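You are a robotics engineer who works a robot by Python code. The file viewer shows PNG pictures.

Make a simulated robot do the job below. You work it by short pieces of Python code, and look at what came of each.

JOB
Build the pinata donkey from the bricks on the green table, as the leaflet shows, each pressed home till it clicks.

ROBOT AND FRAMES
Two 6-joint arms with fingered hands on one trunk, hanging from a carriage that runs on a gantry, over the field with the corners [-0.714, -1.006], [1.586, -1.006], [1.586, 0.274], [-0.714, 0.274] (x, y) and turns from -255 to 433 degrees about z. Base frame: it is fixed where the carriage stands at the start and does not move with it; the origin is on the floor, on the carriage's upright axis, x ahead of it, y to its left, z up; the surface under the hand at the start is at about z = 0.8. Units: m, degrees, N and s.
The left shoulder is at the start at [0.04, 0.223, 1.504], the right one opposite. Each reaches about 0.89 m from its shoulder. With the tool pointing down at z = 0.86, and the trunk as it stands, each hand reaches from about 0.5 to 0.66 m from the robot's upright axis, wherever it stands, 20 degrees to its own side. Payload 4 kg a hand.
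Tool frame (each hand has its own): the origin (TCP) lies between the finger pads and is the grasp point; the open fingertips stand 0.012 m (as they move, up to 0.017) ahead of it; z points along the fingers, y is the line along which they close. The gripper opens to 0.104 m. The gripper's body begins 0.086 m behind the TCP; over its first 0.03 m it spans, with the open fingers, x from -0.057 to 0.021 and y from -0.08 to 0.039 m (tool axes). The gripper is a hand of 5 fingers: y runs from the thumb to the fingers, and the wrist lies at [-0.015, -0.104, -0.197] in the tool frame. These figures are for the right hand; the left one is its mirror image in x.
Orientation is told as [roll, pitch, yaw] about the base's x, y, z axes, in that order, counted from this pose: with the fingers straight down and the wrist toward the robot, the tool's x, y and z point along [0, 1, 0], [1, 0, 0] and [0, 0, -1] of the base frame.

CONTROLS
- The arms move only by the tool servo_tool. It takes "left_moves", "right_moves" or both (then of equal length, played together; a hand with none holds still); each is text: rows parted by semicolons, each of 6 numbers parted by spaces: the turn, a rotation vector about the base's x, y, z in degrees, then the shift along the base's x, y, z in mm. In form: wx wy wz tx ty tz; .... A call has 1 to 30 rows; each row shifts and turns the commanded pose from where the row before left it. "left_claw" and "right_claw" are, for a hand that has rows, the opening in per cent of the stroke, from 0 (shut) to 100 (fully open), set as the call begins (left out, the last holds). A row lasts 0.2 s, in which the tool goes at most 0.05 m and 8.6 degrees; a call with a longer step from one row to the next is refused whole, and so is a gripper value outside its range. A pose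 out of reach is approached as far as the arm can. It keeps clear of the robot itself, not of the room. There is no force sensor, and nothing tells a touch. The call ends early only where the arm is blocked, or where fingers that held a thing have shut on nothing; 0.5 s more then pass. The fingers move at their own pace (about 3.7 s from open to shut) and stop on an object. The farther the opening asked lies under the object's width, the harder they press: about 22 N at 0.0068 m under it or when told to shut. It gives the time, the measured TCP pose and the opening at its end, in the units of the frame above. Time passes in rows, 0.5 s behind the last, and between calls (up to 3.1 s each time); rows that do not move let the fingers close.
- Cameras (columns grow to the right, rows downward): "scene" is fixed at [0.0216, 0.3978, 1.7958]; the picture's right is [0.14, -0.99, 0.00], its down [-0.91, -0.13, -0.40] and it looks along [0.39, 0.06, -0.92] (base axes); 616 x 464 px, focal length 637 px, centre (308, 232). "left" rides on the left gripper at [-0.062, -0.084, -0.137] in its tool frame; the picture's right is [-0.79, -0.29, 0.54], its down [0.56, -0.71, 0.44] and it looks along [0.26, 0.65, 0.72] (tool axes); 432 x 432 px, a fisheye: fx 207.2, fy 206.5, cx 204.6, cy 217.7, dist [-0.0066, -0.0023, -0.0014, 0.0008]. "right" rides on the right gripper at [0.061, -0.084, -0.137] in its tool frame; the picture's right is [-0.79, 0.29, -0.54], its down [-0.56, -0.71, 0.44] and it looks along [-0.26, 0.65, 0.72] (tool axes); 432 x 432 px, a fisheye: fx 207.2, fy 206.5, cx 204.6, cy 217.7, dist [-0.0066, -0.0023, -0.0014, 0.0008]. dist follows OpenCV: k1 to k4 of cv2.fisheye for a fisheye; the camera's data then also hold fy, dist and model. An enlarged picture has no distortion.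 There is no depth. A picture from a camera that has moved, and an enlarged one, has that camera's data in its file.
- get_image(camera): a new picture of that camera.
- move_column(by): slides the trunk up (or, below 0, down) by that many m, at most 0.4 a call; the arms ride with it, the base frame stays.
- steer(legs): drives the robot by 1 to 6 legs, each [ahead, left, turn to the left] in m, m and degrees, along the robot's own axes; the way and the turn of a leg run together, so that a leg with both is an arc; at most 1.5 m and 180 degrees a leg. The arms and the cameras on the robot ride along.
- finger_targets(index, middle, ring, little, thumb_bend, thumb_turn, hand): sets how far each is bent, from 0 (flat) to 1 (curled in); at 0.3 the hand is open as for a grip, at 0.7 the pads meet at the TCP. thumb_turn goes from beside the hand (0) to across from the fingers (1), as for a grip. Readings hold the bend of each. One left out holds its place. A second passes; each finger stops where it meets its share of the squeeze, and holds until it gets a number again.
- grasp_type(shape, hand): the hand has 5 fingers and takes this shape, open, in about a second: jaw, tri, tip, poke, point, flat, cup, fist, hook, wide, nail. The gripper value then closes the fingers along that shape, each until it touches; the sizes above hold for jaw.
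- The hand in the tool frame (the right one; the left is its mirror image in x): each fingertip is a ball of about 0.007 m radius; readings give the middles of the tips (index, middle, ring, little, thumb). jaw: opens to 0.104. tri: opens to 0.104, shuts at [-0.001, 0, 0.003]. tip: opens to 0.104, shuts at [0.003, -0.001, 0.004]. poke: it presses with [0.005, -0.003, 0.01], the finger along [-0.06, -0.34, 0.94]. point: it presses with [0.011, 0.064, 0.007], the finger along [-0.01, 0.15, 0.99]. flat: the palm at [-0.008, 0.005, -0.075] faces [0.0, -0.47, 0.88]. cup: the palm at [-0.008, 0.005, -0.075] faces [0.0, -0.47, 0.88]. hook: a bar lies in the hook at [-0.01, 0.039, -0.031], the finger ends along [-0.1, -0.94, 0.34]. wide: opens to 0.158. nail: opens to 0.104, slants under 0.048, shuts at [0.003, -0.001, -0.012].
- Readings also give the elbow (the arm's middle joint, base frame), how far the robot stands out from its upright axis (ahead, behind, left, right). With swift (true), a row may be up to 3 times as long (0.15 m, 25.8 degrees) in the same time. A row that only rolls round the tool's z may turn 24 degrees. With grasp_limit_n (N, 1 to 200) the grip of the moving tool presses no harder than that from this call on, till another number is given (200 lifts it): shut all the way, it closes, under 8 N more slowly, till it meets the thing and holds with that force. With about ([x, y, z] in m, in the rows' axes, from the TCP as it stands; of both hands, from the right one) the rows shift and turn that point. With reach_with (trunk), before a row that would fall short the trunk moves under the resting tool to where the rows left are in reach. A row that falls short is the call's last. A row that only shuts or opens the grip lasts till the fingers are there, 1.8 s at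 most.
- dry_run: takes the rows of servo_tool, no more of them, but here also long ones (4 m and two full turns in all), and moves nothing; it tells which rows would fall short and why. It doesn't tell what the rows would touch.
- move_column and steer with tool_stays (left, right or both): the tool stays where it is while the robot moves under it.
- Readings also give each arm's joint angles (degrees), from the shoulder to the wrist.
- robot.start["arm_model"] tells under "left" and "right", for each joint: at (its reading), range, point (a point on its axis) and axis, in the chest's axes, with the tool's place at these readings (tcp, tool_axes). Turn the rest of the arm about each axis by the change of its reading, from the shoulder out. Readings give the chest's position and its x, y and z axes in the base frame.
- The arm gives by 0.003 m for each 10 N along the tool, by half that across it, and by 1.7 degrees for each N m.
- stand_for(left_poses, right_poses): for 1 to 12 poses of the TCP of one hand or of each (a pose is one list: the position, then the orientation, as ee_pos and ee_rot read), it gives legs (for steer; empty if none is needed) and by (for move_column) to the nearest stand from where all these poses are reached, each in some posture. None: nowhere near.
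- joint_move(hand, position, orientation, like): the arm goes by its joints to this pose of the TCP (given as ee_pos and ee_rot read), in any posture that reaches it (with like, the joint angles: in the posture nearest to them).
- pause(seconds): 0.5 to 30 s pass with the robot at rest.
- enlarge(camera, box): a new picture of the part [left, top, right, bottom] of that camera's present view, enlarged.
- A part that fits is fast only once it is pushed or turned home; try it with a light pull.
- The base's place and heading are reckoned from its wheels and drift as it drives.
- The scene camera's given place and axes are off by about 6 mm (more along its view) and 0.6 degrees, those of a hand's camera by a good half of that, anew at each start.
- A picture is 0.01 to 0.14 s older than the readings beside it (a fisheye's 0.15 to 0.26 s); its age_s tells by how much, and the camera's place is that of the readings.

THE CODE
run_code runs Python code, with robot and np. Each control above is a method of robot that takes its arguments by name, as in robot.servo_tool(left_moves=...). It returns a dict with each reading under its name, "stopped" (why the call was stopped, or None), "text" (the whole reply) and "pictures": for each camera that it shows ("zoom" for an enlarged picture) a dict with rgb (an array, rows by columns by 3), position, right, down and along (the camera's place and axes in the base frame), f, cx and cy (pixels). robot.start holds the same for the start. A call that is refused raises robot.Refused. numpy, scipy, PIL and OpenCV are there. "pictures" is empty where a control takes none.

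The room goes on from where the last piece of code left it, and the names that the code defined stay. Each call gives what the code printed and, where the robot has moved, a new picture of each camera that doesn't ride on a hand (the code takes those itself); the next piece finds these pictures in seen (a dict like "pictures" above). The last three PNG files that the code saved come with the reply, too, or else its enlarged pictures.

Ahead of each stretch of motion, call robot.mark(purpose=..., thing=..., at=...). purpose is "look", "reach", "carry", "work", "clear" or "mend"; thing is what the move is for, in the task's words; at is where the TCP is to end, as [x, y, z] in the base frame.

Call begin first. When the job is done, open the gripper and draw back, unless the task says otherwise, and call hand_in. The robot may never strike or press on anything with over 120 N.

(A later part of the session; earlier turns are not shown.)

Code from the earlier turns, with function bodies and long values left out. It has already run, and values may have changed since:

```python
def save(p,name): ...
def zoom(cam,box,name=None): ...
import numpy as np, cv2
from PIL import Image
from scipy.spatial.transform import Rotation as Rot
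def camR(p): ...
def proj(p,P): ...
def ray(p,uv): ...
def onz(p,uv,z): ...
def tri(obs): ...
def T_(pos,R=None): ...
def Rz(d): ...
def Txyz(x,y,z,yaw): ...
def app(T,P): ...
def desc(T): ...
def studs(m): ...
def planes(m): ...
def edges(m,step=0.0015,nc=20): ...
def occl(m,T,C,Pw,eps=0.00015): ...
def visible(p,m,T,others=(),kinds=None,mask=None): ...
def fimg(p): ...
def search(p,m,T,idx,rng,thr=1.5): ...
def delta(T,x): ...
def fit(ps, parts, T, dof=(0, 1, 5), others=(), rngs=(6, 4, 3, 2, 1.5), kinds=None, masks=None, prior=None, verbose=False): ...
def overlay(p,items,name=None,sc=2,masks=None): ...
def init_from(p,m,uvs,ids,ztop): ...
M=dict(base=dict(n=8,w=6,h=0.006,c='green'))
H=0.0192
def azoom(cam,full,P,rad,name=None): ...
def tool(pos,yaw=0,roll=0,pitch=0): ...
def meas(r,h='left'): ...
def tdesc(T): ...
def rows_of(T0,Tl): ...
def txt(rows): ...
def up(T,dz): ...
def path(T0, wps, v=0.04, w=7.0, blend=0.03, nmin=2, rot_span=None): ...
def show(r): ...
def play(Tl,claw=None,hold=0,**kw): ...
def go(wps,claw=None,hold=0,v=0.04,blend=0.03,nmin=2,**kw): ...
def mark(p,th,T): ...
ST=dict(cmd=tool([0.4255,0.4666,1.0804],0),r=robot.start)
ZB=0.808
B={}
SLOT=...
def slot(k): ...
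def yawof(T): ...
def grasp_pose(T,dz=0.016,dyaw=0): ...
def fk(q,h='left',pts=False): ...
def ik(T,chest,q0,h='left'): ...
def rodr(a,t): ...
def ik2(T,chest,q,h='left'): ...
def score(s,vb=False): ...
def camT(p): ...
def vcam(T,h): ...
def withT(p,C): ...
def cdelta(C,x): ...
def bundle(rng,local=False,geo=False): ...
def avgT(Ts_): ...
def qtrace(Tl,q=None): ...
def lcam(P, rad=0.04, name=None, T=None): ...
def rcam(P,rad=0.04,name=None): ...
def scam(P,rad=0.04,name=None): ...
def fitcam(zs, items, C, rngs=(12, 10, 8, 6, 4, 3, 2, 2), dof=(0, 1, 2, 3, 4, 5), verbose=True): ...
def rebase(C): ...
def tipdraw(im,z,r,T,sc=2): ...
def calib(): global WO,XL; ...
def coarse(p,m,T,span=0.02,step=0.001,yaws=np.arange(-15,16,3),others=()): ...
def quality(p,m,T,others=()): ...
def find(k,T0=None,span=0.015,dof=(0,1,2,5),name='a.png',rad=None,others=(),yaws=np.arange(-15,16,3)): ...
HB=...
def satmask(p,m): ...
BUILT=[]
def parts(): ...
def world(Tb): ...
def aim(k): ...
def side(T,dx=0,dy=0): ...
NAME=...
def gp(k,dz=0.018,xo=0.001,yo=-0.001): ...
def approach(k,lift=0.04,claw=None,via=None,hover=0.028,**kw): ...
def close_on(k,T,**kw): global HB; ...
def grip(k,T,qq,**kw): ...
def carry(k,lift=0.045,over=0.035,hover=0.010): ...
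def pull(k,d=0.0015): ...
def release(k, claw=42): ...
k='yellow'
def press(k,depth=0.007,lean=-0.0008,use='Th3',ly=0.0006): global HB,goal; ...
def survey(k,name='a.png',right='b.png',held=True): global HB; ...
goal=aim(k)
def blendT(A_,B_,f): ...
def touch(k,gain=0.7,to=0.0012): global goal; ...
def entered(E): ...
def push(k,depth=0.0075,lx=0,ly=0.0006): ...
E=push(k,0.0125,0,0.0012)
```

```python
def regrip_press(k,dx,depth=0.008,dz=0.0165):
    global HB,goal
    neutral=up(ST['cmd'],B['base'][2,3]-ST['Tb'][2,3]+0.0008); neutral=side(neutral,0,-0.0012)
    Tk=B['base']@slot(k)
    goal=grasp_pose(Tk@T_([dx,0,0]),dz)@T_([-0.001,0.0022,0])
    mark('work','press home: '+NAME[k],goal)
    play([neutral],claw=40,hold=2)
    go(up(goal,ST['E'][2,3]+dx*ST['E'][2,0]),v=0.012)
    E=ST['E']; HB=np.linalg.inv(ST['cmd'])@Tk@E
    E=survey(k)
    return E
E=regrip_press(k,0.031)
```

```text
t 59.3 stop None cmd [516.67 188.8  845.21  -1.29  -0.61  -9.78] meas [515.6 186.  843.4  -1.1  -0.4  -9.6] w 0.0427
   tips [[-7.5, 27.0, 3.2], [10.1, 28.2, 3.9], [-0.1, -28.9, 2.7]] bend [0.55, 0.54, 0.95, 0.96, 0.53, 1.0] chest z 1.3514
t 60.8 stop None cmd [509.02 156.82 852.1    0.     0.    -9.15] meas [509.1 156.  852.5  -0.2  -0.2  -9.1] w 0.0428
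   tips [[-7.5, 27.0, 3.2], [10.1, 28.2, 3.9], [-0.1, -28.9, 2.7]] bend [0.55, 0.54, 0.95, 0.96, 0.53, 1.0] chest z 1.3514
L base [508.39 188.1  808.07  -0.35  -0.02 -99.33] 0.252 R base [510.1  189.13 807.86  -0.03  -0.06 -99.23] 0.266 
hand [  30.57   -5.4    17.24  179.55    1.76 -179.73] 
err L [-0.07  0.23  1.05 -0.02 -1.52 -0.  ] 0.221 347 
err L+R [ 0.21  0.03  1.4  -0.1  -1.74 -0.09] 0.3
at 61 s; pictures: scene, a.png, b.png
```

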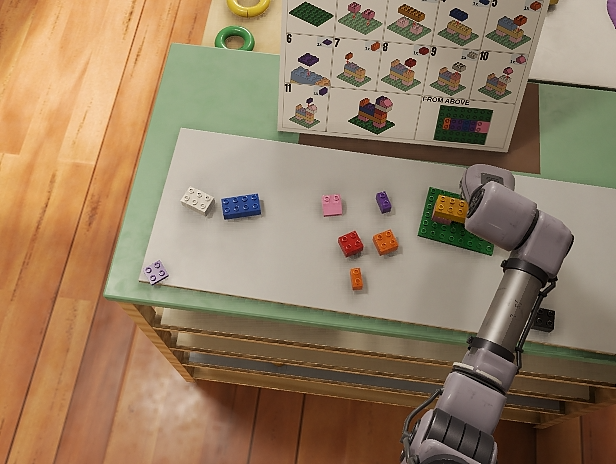

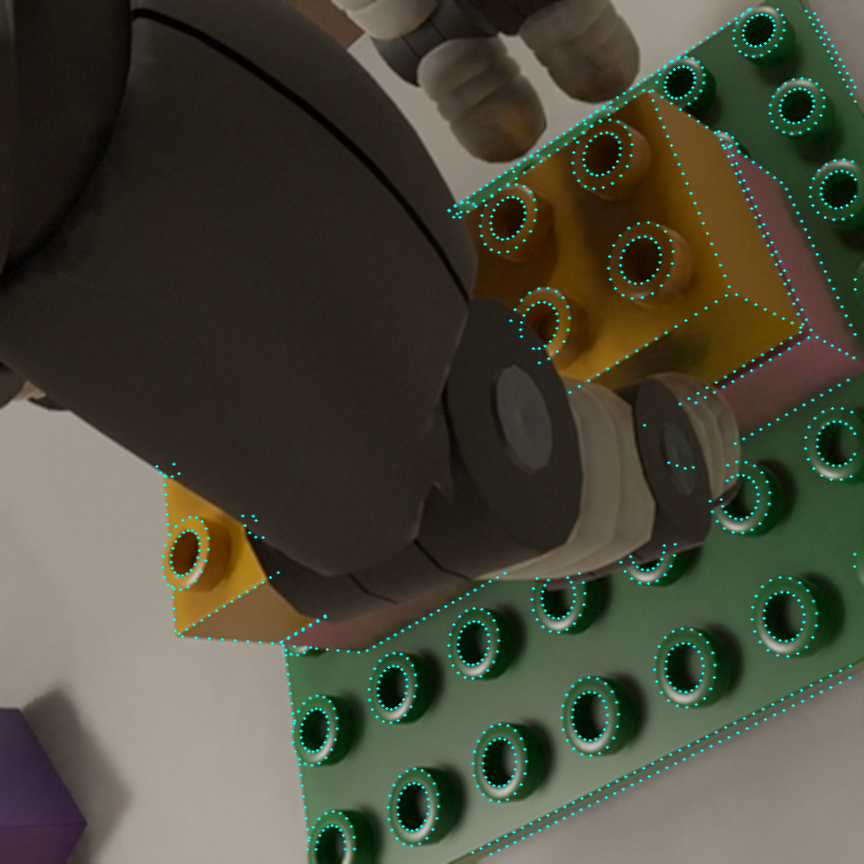

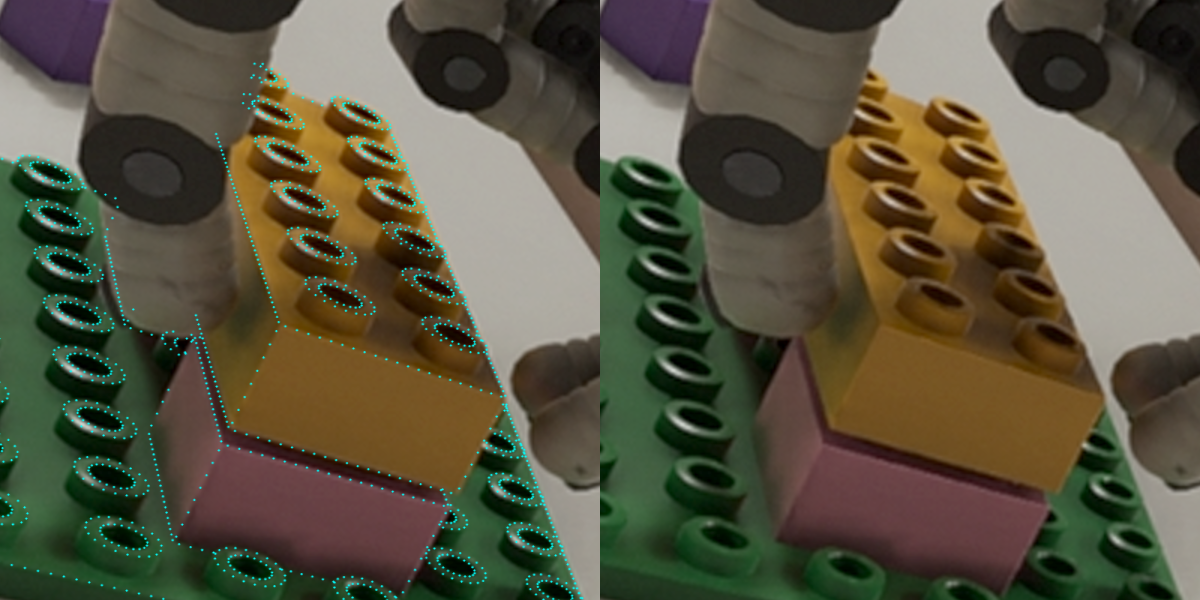

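```python
play([ST['cmd']@T_([0,-0.003,0])],claw=0,hold=5)
goal=up(ST['cmd'],-0.0023)
HB=T_([0,0.003,-0.001])@HB
E=push(k,0.0085,0,0.0012)
```

```text
t 62.5 stop None cmd [506.05 157.3  852.1    0.     0.    -9.15] meas [506.2 156.4 851.5  -0.2  -0.2  -9.1] w 0.0258
   tips [[-7.6, 18.8, 3.9], [9.8, 19.8, 3.4], [0.2, -20.7, 2.1]] bend [0.61, 0.61, 0.99, 1.0, 0.59, 1.0] chest z 1.3514
t 63.8 stop None cmd [507.24 157.11 841.3    0.     0.    -9.15] meas [508.  155.9 846.7  -0.3  -0.5  -9.2] w 0.0267
   tips [[-6.3, 18.1, 3.3], [9.8, 18.3, 2.8], [-0.2, -22.8, 1.7]] bend [0.63, 0.63, 1.0, 1.0, 0.57, 1.0] chest z 1.3516
L base [508.51 189.15 802.18  -0.49   0.08 -99.45] 0.244 R base [510.33 189.99 807.73  -0.02  -0.04 -99.39] 0.262 
hand [  31.71   -3.57   13.45  178.71   -0.11 -179.65] 
err L [-0.21  0.32 -0.1  -0.66  0.24  0.07] 0.262 321 
err L+R [ 0.09  0.05  0.28 -0.8   0.03 -0.05] 0.321
at 64 s; pictures: scene, a.png, b.png
```

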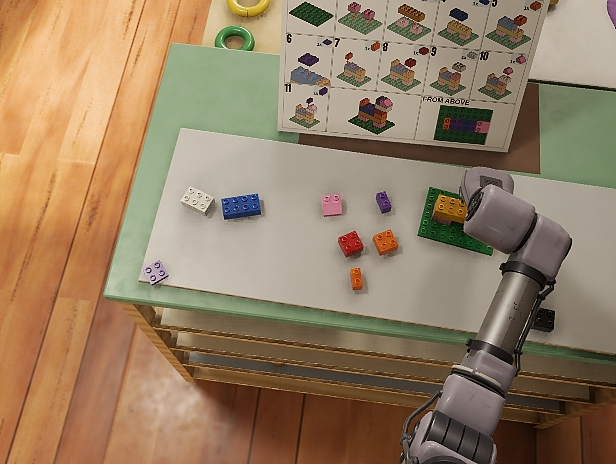

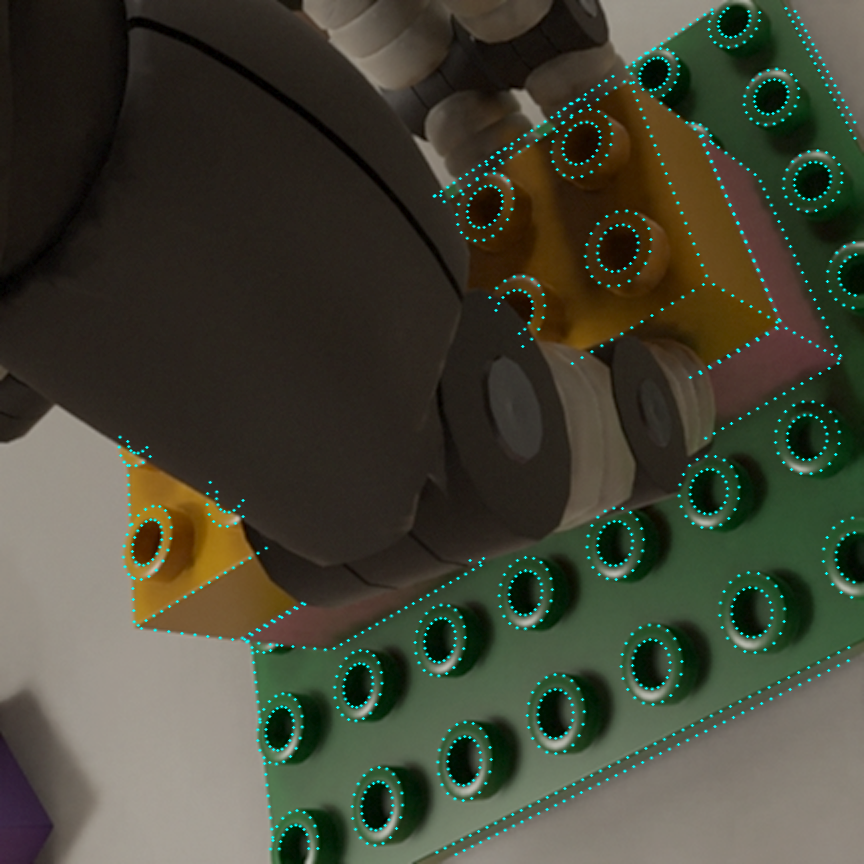

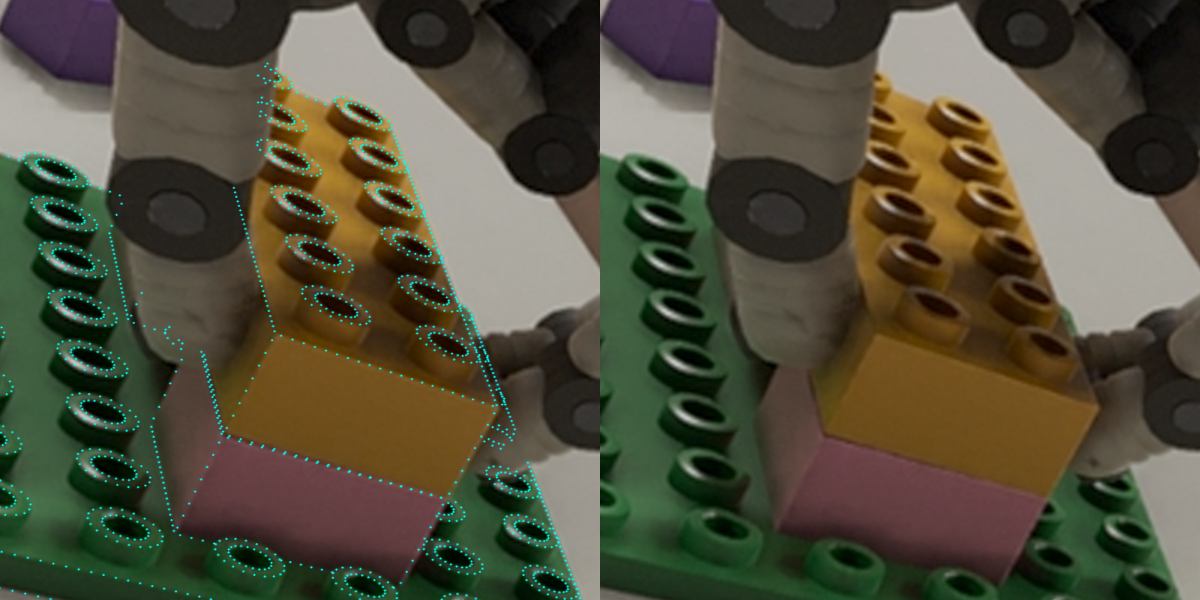

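```python
def pull(k,d=0.002):
    global goal
    goal=side(up(ST['cmd'],ZB+0.0003-ST['Tb'][2,3]+0.0007),0,-0.0004)
    mark('work','light pull: '+NAME[k],up(goal,d))
    play([blendT(ST['cmd'],goal,0.55),up(goal,d)]); return survey(k)
def release(k,claw=42,d=0.002):
    T=up(ST['cmd'],-d-0.0003); mark('clear',NAME[k],T)
    play([T],claw=claw,hold=3)
    E=survey(k,held=False); BUILT.append(k); return E
E=pull(k)
```

```text
t 64.7 stop None cmd [506.84 157.17 850.12   0.     0.    -9.15] meas [506.2 157.3 847.4  -0.3  -0.3  -9.2] w 0.0258
   tips [[-7.0, 18.2, 4.3], [9.9, 19.3, 3.1], [-0.5, -22.1, 1.7]] bend [0.62, 0.62, 1.0, 1.0, 0.57, 1.0] chest z 1.3513
L base [508.92 189.12 809.83  -0.32   0.   -99.44] 0.249 R base [509.66 189.81 807.88  -0.01  -0.03 -99.4 ] 0.263 
hand [  31.75   -2.87   14.62  179.08   -0.06 -179.66] 
err L [-0.26  0.32 -0.16 -0.45  0.33  0.09] 0.233 321 
err L+R [ 0.12  0.01  0.28 -0.6   0.05 -0.05] 0.316
at 65 s; pictures: scene, a.png, b.png
```

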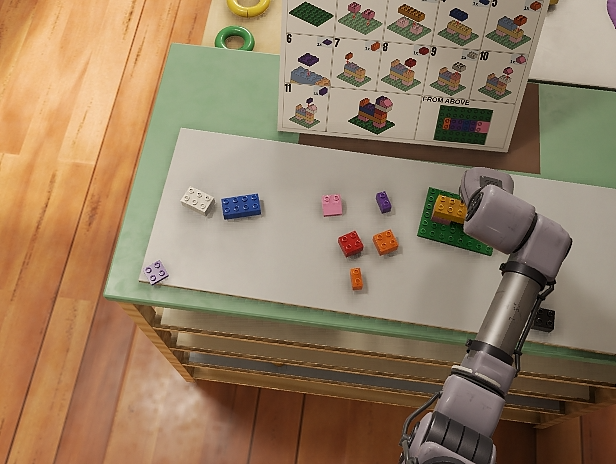

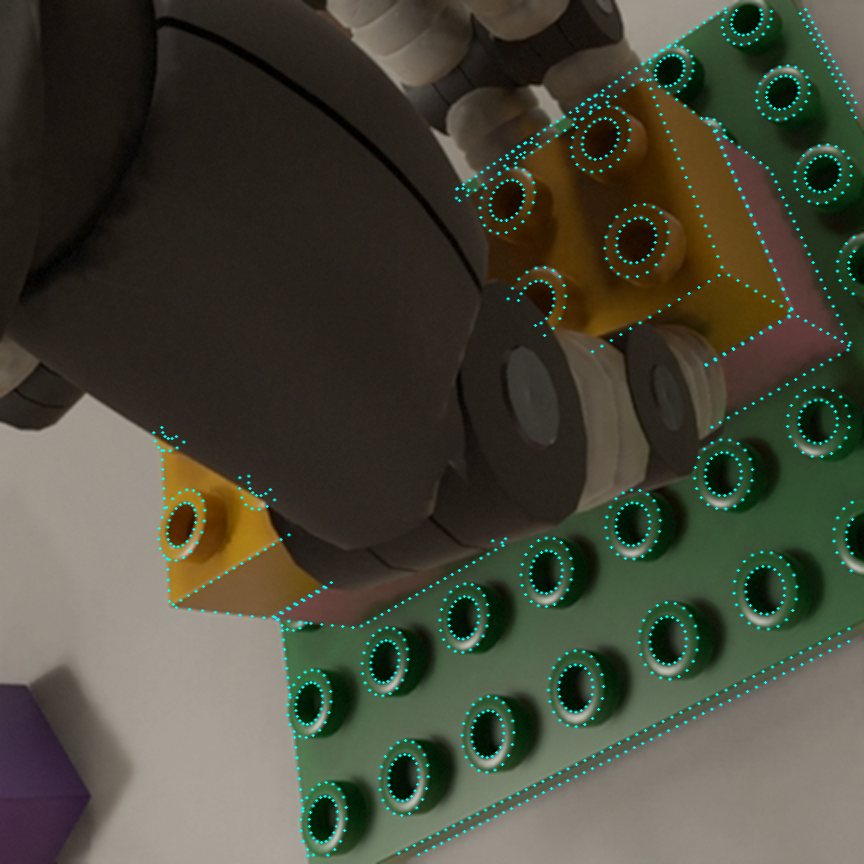

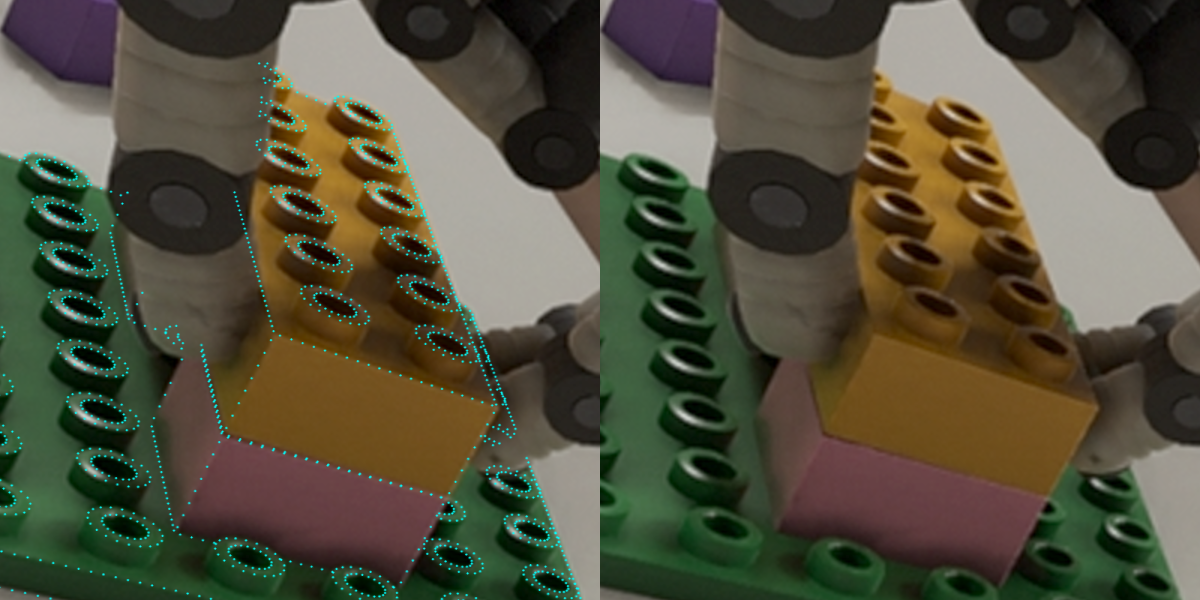

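```python
E=release(k)
def look(z,name,gam=0.6,sc=2):
    im=cv2.resize(np.asarray(z['rgb']).astype(np.uint8),None,fx=sc,fy=sc,interpolation=cv2.INTER_CUBIC)
    Image.fromarray((255*(im/255.)**gam).astype(np.uint8)).save(name)
look(lcam(app(B['base']@slot(k),[0.04,-0.01,0]),0.01),'c.png')
```

```text
t 66.0 stop None cmd [506.84 157.17 847.82   0.     0.    -9.15] meas [505.8 156.7 845.3  -0.3  -0.2  -9.2] w 0.0437
   tips [[-8.6, 28.1, 3.6], [9.8, 27.9, 3.2], [0.2, -30.4, 2.1]] bend [0.54, 0.54, 0.97, 0.98, 0.52, 1.0] chest z 1.3514
L base [508.96 189.17 809.66  -0.33  -0.01 -99.48] 0.275 R base [509.38 189.77 807.91  -0.01  -0.09 -99.43] 0.245 
hand [  31.75   -2.87   14.62  179.08   -0.06 -179.66] 
err L [-0.1   0.19  0.04 -0.41  0.22  0.01] 0.244 310 
err L+R [ 0.05  0.12  0.23 -0.39  0.09 -0.03] 0.313
at 66 s; pictures: scene, a.png, b.png, c.png
```

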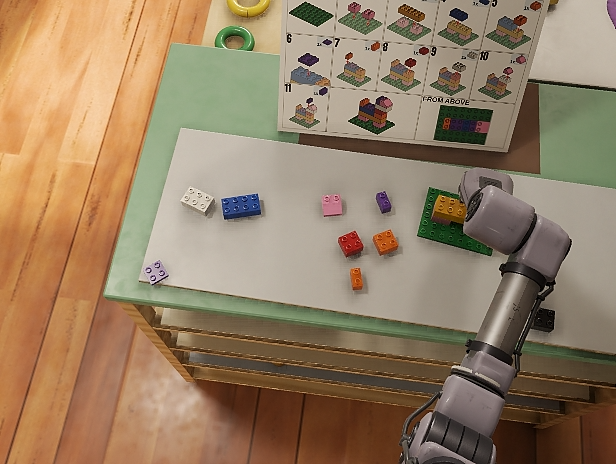

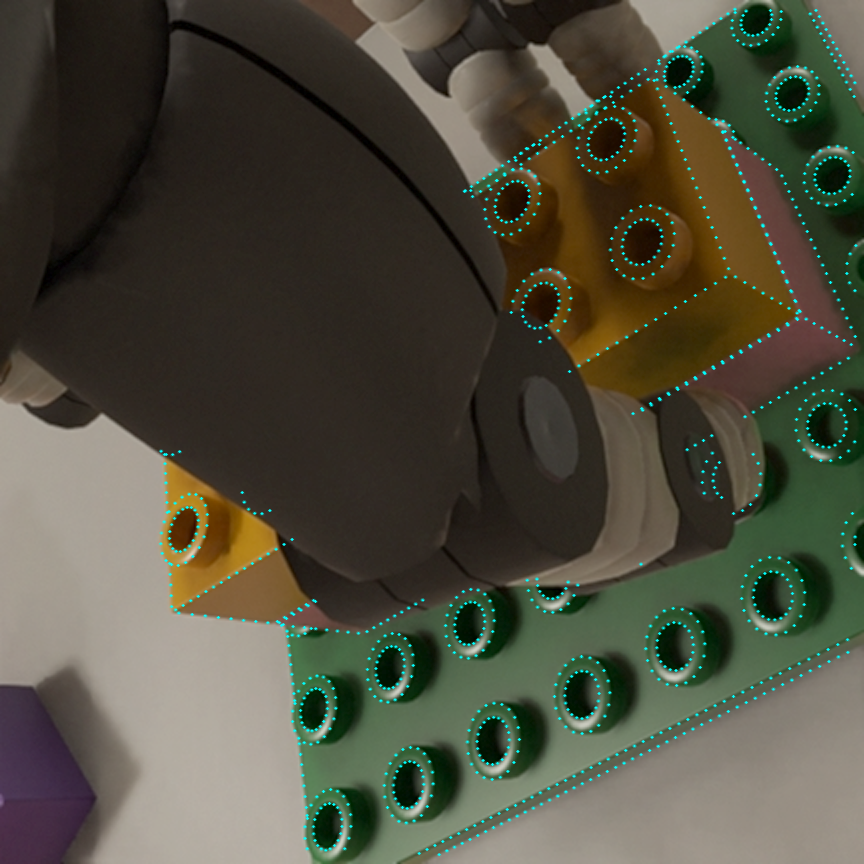

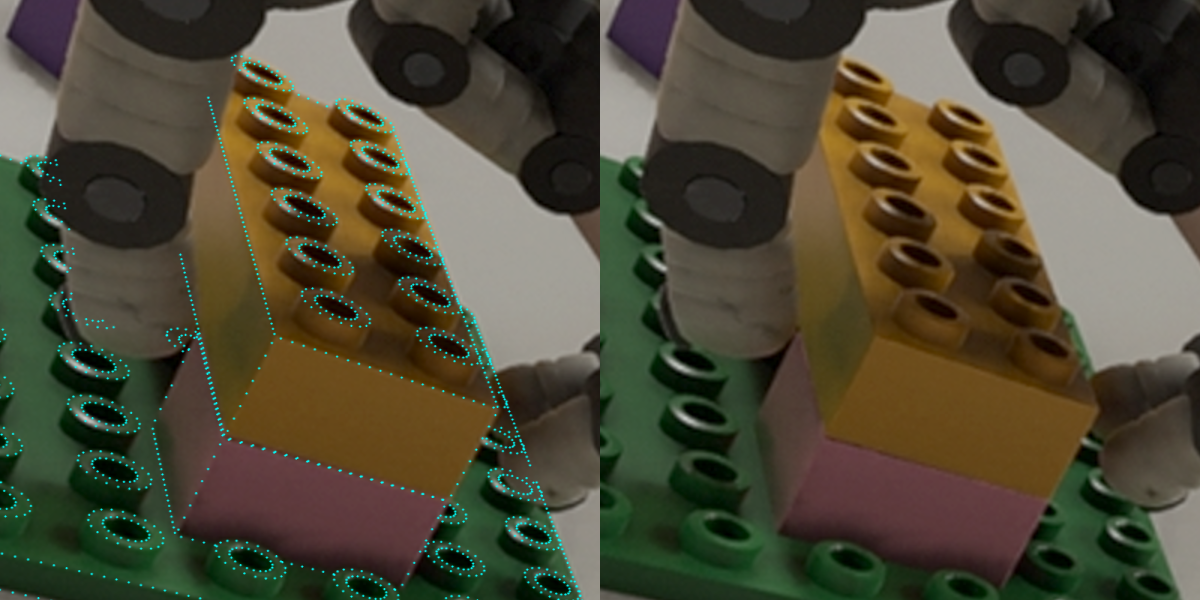

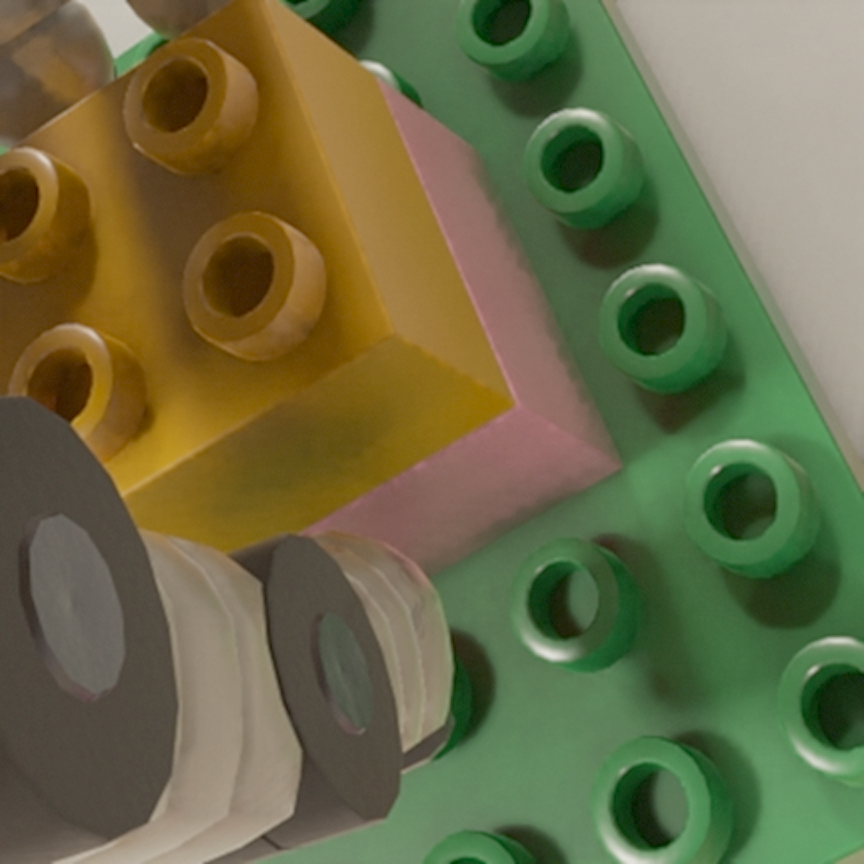

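```python
def rebook():
    d=ST['Tb'][:3,3]-np.r_[ST['Tb2'][:2,3],ZB]; ST['cmd'][:3,3]-=d; print('rebook',-d*1000)
rebook()
k='blue'
T,qq=approach(k,lift=0.035,via=[up(gp(k),0.045)@T_([-0.04,0,0])],xo=0.0005,dz=0.0175)
# check the stack from the scene and right cameras while the hand is away
def audit(name=None):
    top=max(SLOT[j][1] for j in BUILT)
    zs=scam(B['base'][:3,3]+[0,0,0.01*top+0.005],0.062+0.002*top); z3=rcam(B['base'][:3,3]+[0,-0.005,0.01*top+0.005],0.06+0.004*top)
    W=world(B['base']); zz=[]
    for z in(zs,z3):
        Tb,_=fit(z,M['base'],B['base'],dof=(0,1,5),rngs=(4,3,2),others=W[1:],masks=satmask)
        if z is zs: Tn=Tb
        Tb,i_=fit(z,M['base'],Tb,dof=(0,1,2,5),rngs=(2,2,1.5),others=W[1:],masks=satmask); print('base',desc(Tb),i_['med']); zz.append(withT(z,B['base']@np.linalg.inv(Tb)@camT(z)))
    for i,j in enumerate(BUILT):
        try:
            Th,ih=fit(zz,M[j],W[i+1][1],dof=range(6),rngs=(3,2,1.5),masks=satmask,others=W[:i+1]+W[i+2:]); print('  ',j,desc(np.linalg.inv(W[i+1][1])@Th),ih['n'],ih['sd'])
        except Exception as e: print('  ',j,'not seen')
    if name:
        a=overlay(zz[0],W); b=overlay(zz[1],W); Image.fromarray(np.hstack([a[32:-32,150:-150],b])).save(name)
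    B['base']=Tn; return zz
zz=audit('b.png')
qq=grip(k,T,qq,xo=0.0005,dz=0.0175)
```

```text
rebook [ 0.4191  0.5974 -1.6625]
t 69.2 stop None cmd [485.28 563.39 853.5    0.     0.    16.84] meas [485.  561.6 853.6  -0.2  -0.2  16.5] w 0.0445
   tips [[-8.6, 28.1, 3.6], [9.8, 27.9, 3.2], [0.2, -30.4, 2.1]] bend [0.54, 0.54, 0.95, 0.96, 0.51, 1.0] chest z 1.3514
blue [483.53 563.49 807.07   0.     0.   -72.95] shift [-0.6 -0.1 -0.9] q 0.79 med 0.279 sd [0.035 0.04  0.084 0.034]
base [509.29 190.24 808.53   0.     0.   -99.41] 0.199
base [509.6  190.49 807.6    0.     0.   -99.4 ] 0.23
   pinkA [-0.01  0.08  0.12 -0.35  0.28  0.32] 165 [0.036 0.024 0.072 0.091 0.116 0.066]
   pinkB [-0.18 -0.02  0.32 -0.47  0.48  0.42] 151 [0.042 0.061 0.07  0.219 0.149 0.126]
   yellow [ 0.03  0.22  0.21 -0.21  0.04  0.04] 1498 [0.019 0.014 0.017 0.029 0.048 0.02 ]
t 70.2 stop None cmd [484.51 563.13 824.95   0.     0.    17.05] meas [483.  559.4 824.6  -0.2  -0.1  16.9] w 0.0445
   tips [[-8.6, 28.1, 3.6], [9.8, 27.9, 3.2], [0.2, -30.4, 2.1]] bend [0.54, 0.54, 0.95, 0.96, 0.51, 1.0] chest z 1.3514
blue [484.37 564.33 805.32   0.     0.   -73.1 ] shift [ 1.   1.  -2.1] q 0.71 med 0.238 sd [0.032 0.034 0.065 0.032]
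t 72.1 stop None cmd [485.47 564.15 822.82   0.     0.    17.05] meas [484.6 561.9 823.4  -0.2  -0.1  17. ] w 0.025
   tips [[-7.2, 18.7, 3.6], [10.9, 18.9, 2.5], [0.4, -21.4, 2.0]] bend [0.61, 0.61, 1.0, 1.0, 0.58, 1.0] chest z 1.3514
blue [483.01 563.55 807.33  -0.62   0.55 -73.29] shift [-1.4 -0.8  2. ] q 0.65 med 0.204 sd [0.039 0.03  0.056 0.042 0.052 0.032]
in hand [   0.15   -2.53   15.49  179.38   -0.55 -179.66]
at 72 s; pictures: scene, b.png, a.png, c.png
```

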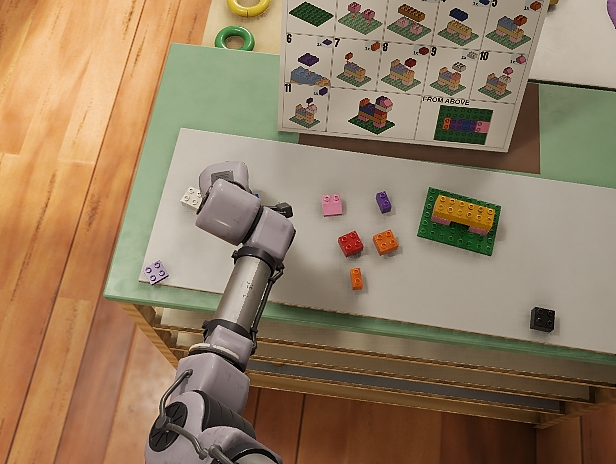

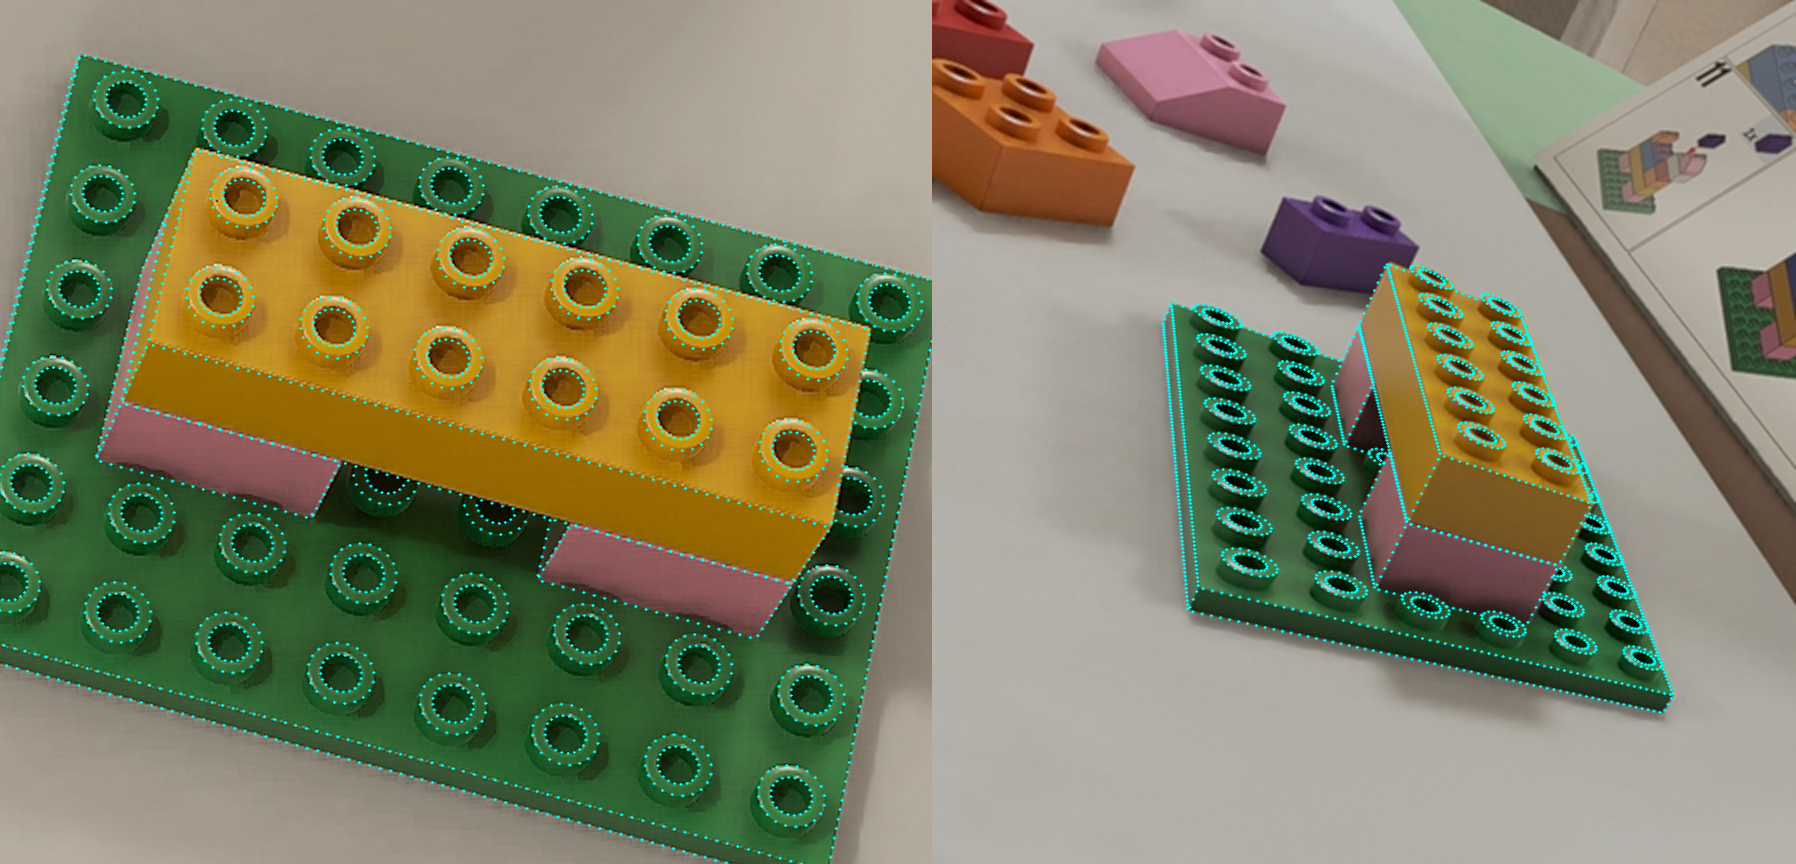

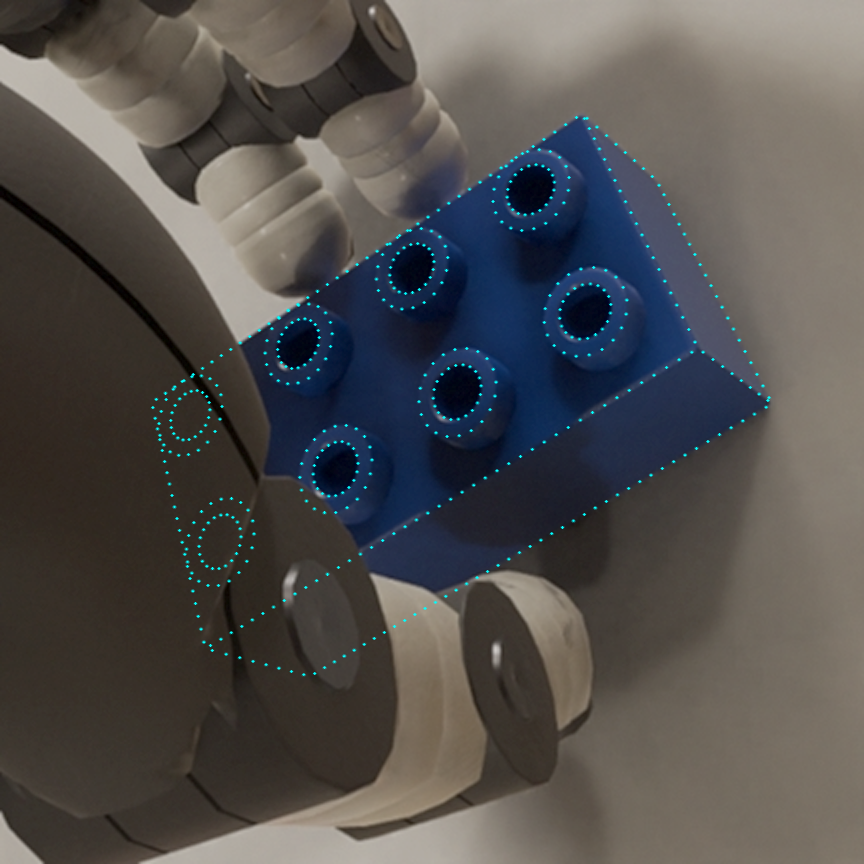

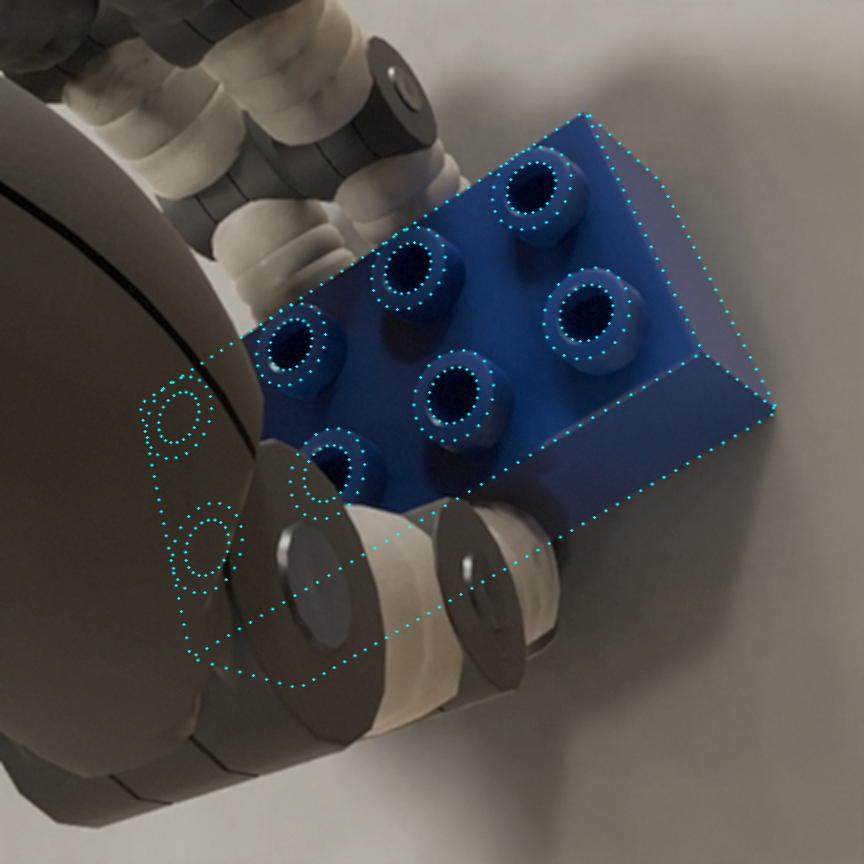

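```python
def aimpos(k):
    T=ST['cmd'].copy(); T[:3,3]+=(ST['Tb']@slot(k))[:3,3]-ST['Th3'][:3,3]; return T
def touch(k,gain=0.9,to=0.0012):
    global goal
    full=aimpos(k); h=ST['cmd'][2,3]-full[2,3]; goal=blendT(up(ST['cmd'],-h),full,gain)
    mark('work','press home: '+NAME[k],goal)
    ds=[d for d in(0.0078,0.006) if d<h-0.0005]+[0.0042,0.0027,to]
    play([up(goal,d) for d in ds]); return survey(k)
def align(k,h=0.0075):
    g=aim(k); mark('carry',NAME[k],g); play([blendT(ST['cmd'],up(g,h),0.6),up(g,h)]); return survey(k)
E=carry(k,lift=0.05,over=0.028)
```

```text
t 74.9 stop None cmd [514.49 205.54 878.12  -0.55  -0.62  -9.07] meas [513.3 204.5 875.9  -0.6  -0.5  -9.1] w 0.0238
   tips [[-7.2, 18.7, 3.6], [10.8, 19.1, 4.2], [-0.6, -22.0, 2.8]] bend [0.61, 0.61, 1.0, 1.0, 0.58, 1.0] chest z 1.3514
L base [509.89 190.83 807.64  -0.48  -0.29 -99.38] 0.328 R base [509.06 188.98 808.55  -0.22  -0.13 -99.41] 0.308 
hand [ -0.21  -2.72  15.62 179.23  -0.73 179.61] 
err L [ 1.4  -1.03 10.42  0.23  0.53  0.76] 0.246 351 
err L+R [ 1.38 -0.86 10.3   0.32  0.46  0.7 ] 0.384
at 75 s; pictures: scene, a.png, b.png
```

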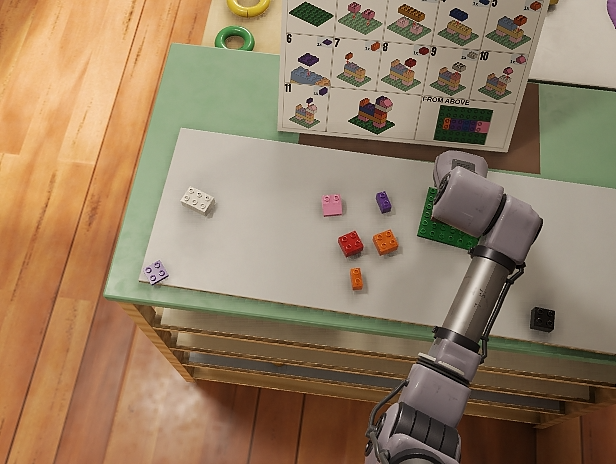

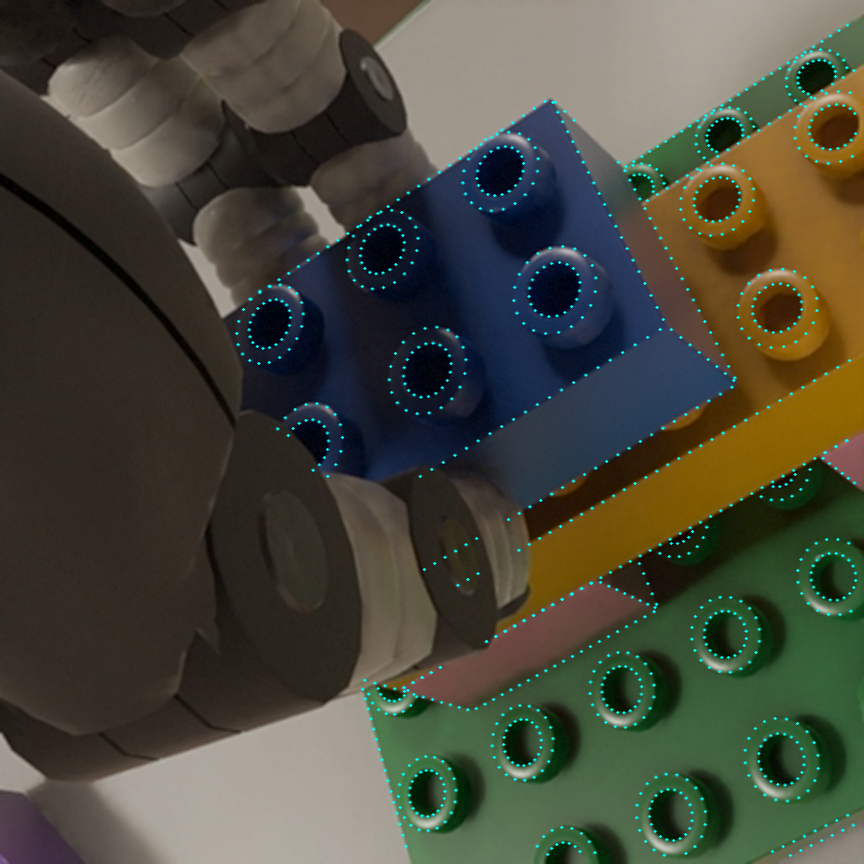

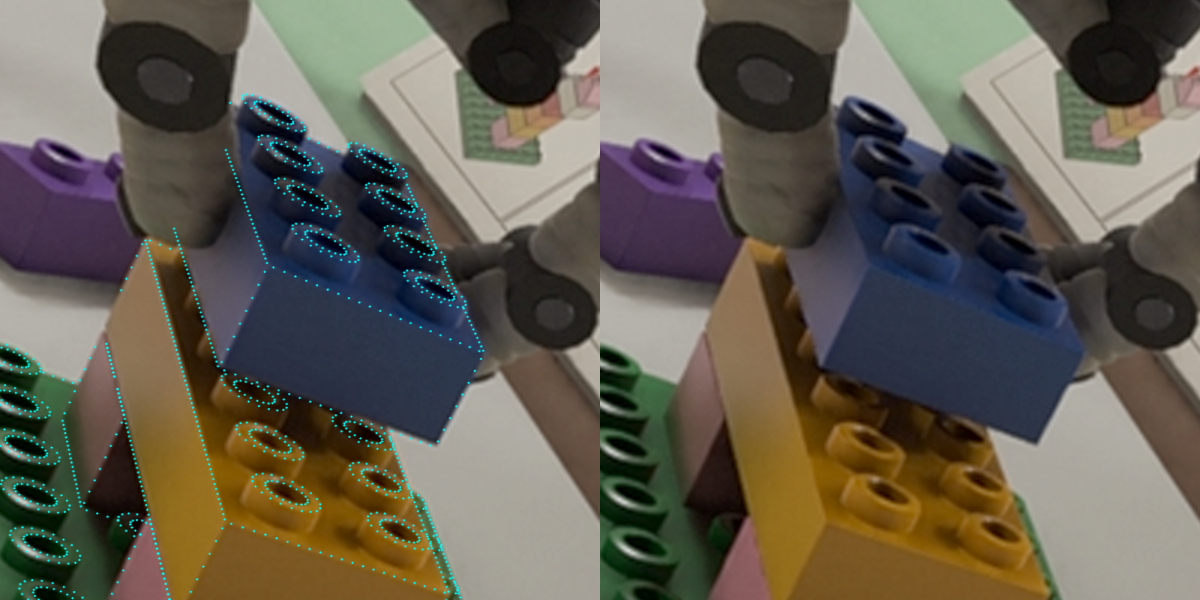

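```python
def slot(k): c,lv=SLOT[k]; return T_([(c-3.5)*0.016,0.0001,M['base']['h']+lv*H+min(0.0001*(lv+1),0.0003)])
E=align(k)
E=touch(k)
print(entered(E))
```

```text
t 75.7 stop None cmd [515.68 206.79 875.58  -1.02  -0.3   -9.77] meas [514.  205.7 875.   -1.   -0.1  -9.9] w 0.0238
   tips [[-7.2, 18.7, 3.6], [10.8, 19.1, 4.2], [-0.6, -22.0, 2.8]] bend [0.61, 0.61, 1.0, 1.0, 0.58, 1.0] chest z 1.3514
L base [510.48 190.32 808.54  -0.41  -0.17 -99.37] 0.285 R base [509.44 189.31 808.22  -0.13  -0.07 -99.4 ] 0.287 
hand [ -0.2   -2.72  15.7  179.14  -0.68 179.61] 
err L [-0.5  -0.77  6.63 -0.14 -0.01  0.05] 0.22 348 
err L+R [-0.49 -0.66  6.47 -0.16 -0.17 -0.01] 0.348
t 76.5 stop None cmd [516.15 206.25 870.31  -1.02  -0.3   -9.77] meas [514.2 205.3 872.2  -1.   -0.2  -9.9] w 0.0238
   tips [[-7.2, 18.7, 3.6], [10.8, 19.1, 4.2], [-0.6, -22.0, 2.8]] bend [0.61, 0.62, 1.0, 1.0, 0.58, 1.0] chest z 1.3515
L base [509.85 189.63 805.7   -0.29  -0.19 -99.32] 0.302 R base [509.44 190.09 807.92  -0.13  -0.06 -99.39] 0.279 
hand [ -0.2   -2.77  15.6  179.02  -0.81 179.55] 
err L [-0.82  0.37  4.3  -0.4   0.15  0.03] 0.222 341 
err L+R [-0.81  0.47  4.16 -0.39 -0.02  0.  ] 0.329
False
at 76 s; pictures: scene, a.png, b.png
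```

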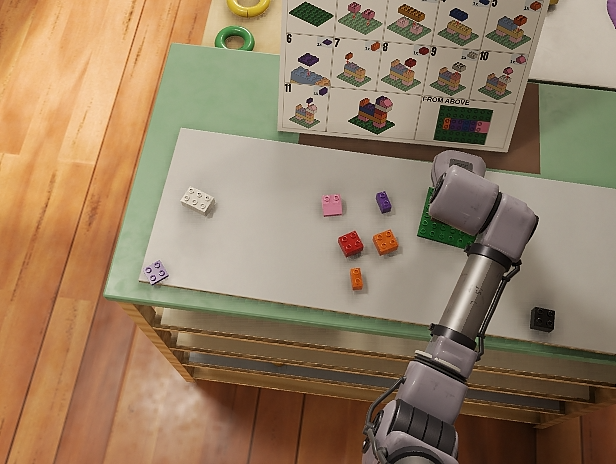

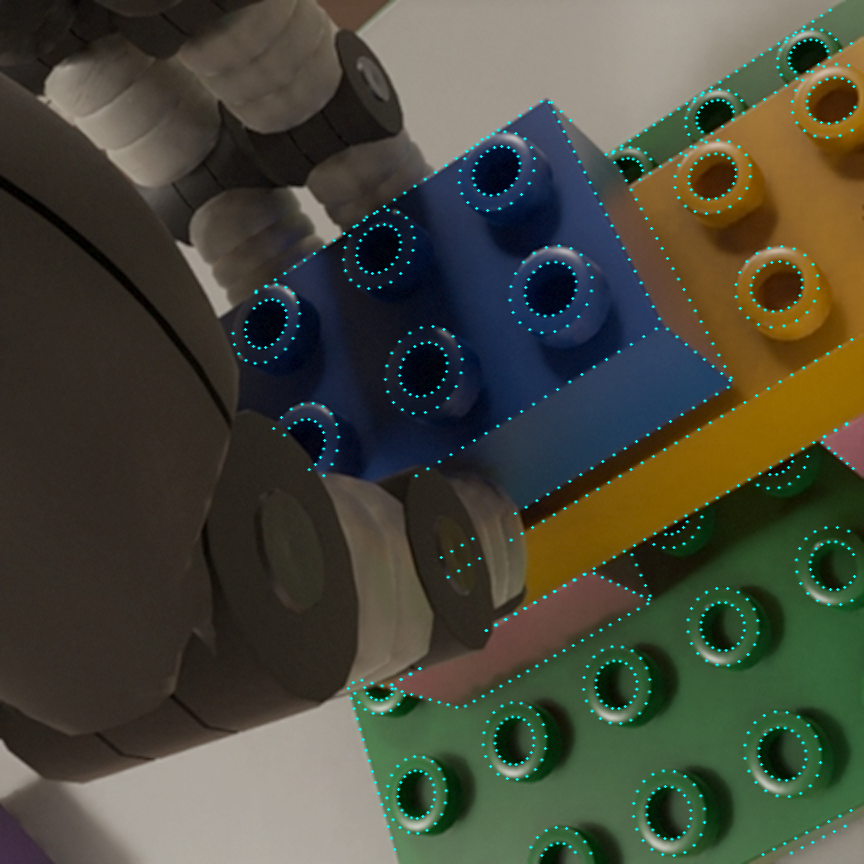

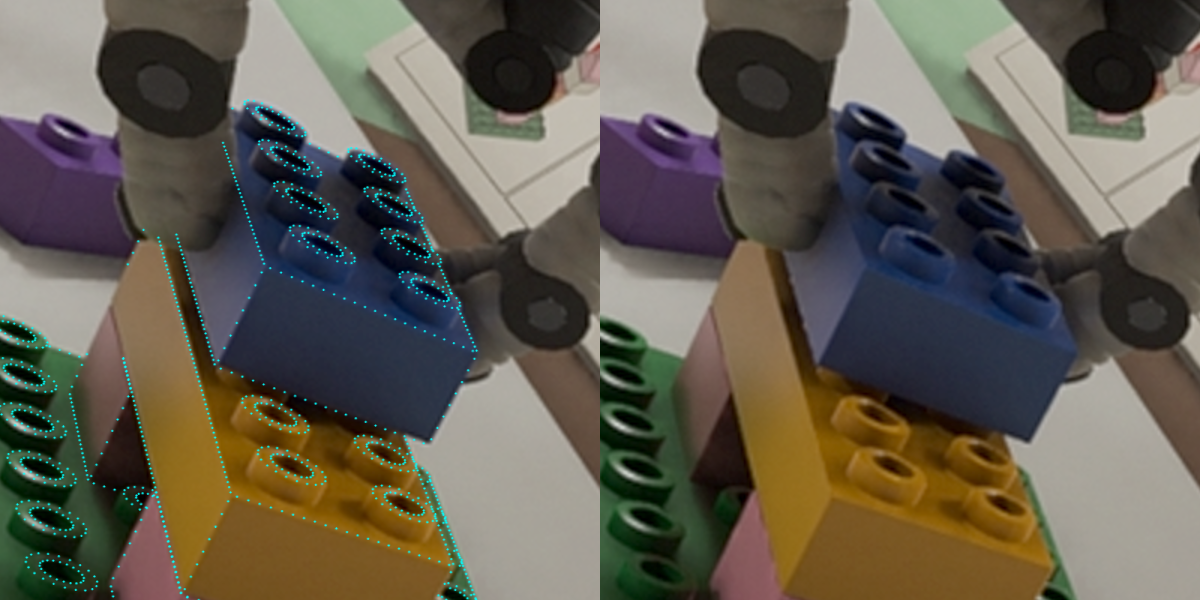

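```python
def nudge(k,over=0.0009):
    global goal
    e=ST['E'][:2,3]; u=e/np.linalg.norm(e); c=ST['cmd'].copy()
    load=ZB-ST['Tb'][2,3]; ease=max(0,load-0.001)
    a=side(up(c,ease),*(-0.5*e)); b=side(up(c,ease),*(-e-u*over*0.5)); b2=side(up(c,ease-0.0003),*(-e-u*over)); end=side(up(c,min(0,ease-0.0016)),*(-e))
    goal=side(goal,*(-e)); mark('work','press home: '+NAME[k],goal)
    play([a,b,b2,end]); return survey(k)
E=nudge(k); print(entered(E))
```

```text
t 77.5 stop None cmd [515.55 205.54 870.01  -1.02  -0.3   -9.77] meas [514.8 204.3 871.7  -1.   -0.1  -9.9] w 0.0237
   tips [[-7.5, 17.6, 4.1], [10.0, 18.2, 2.3], [-0.6, -22.0, 2.8]] bend [0.61, 0.62, 1.0, 1.0, 0.58, 1.0] chest z 1.3515
L base [509.97 189.97 805.97  -0.29  -0.17 -99.37] 0.29 R base [509.53 190.07 807.85  -0.15  -0.06 -99.42] 0.281 
hand [ -0.02  -2.76  15.61 179.21  -0.98 179.61] 
err L [ 0.15 -0.17  3.7  -0.23  0.27  0.04] 0.237 347 
err L+R [ 0.16 -0.06  3.57 -0.21  0.13 -0.01] 0.304
True
at 77 s; pictures: scene, a.png, b.png
```

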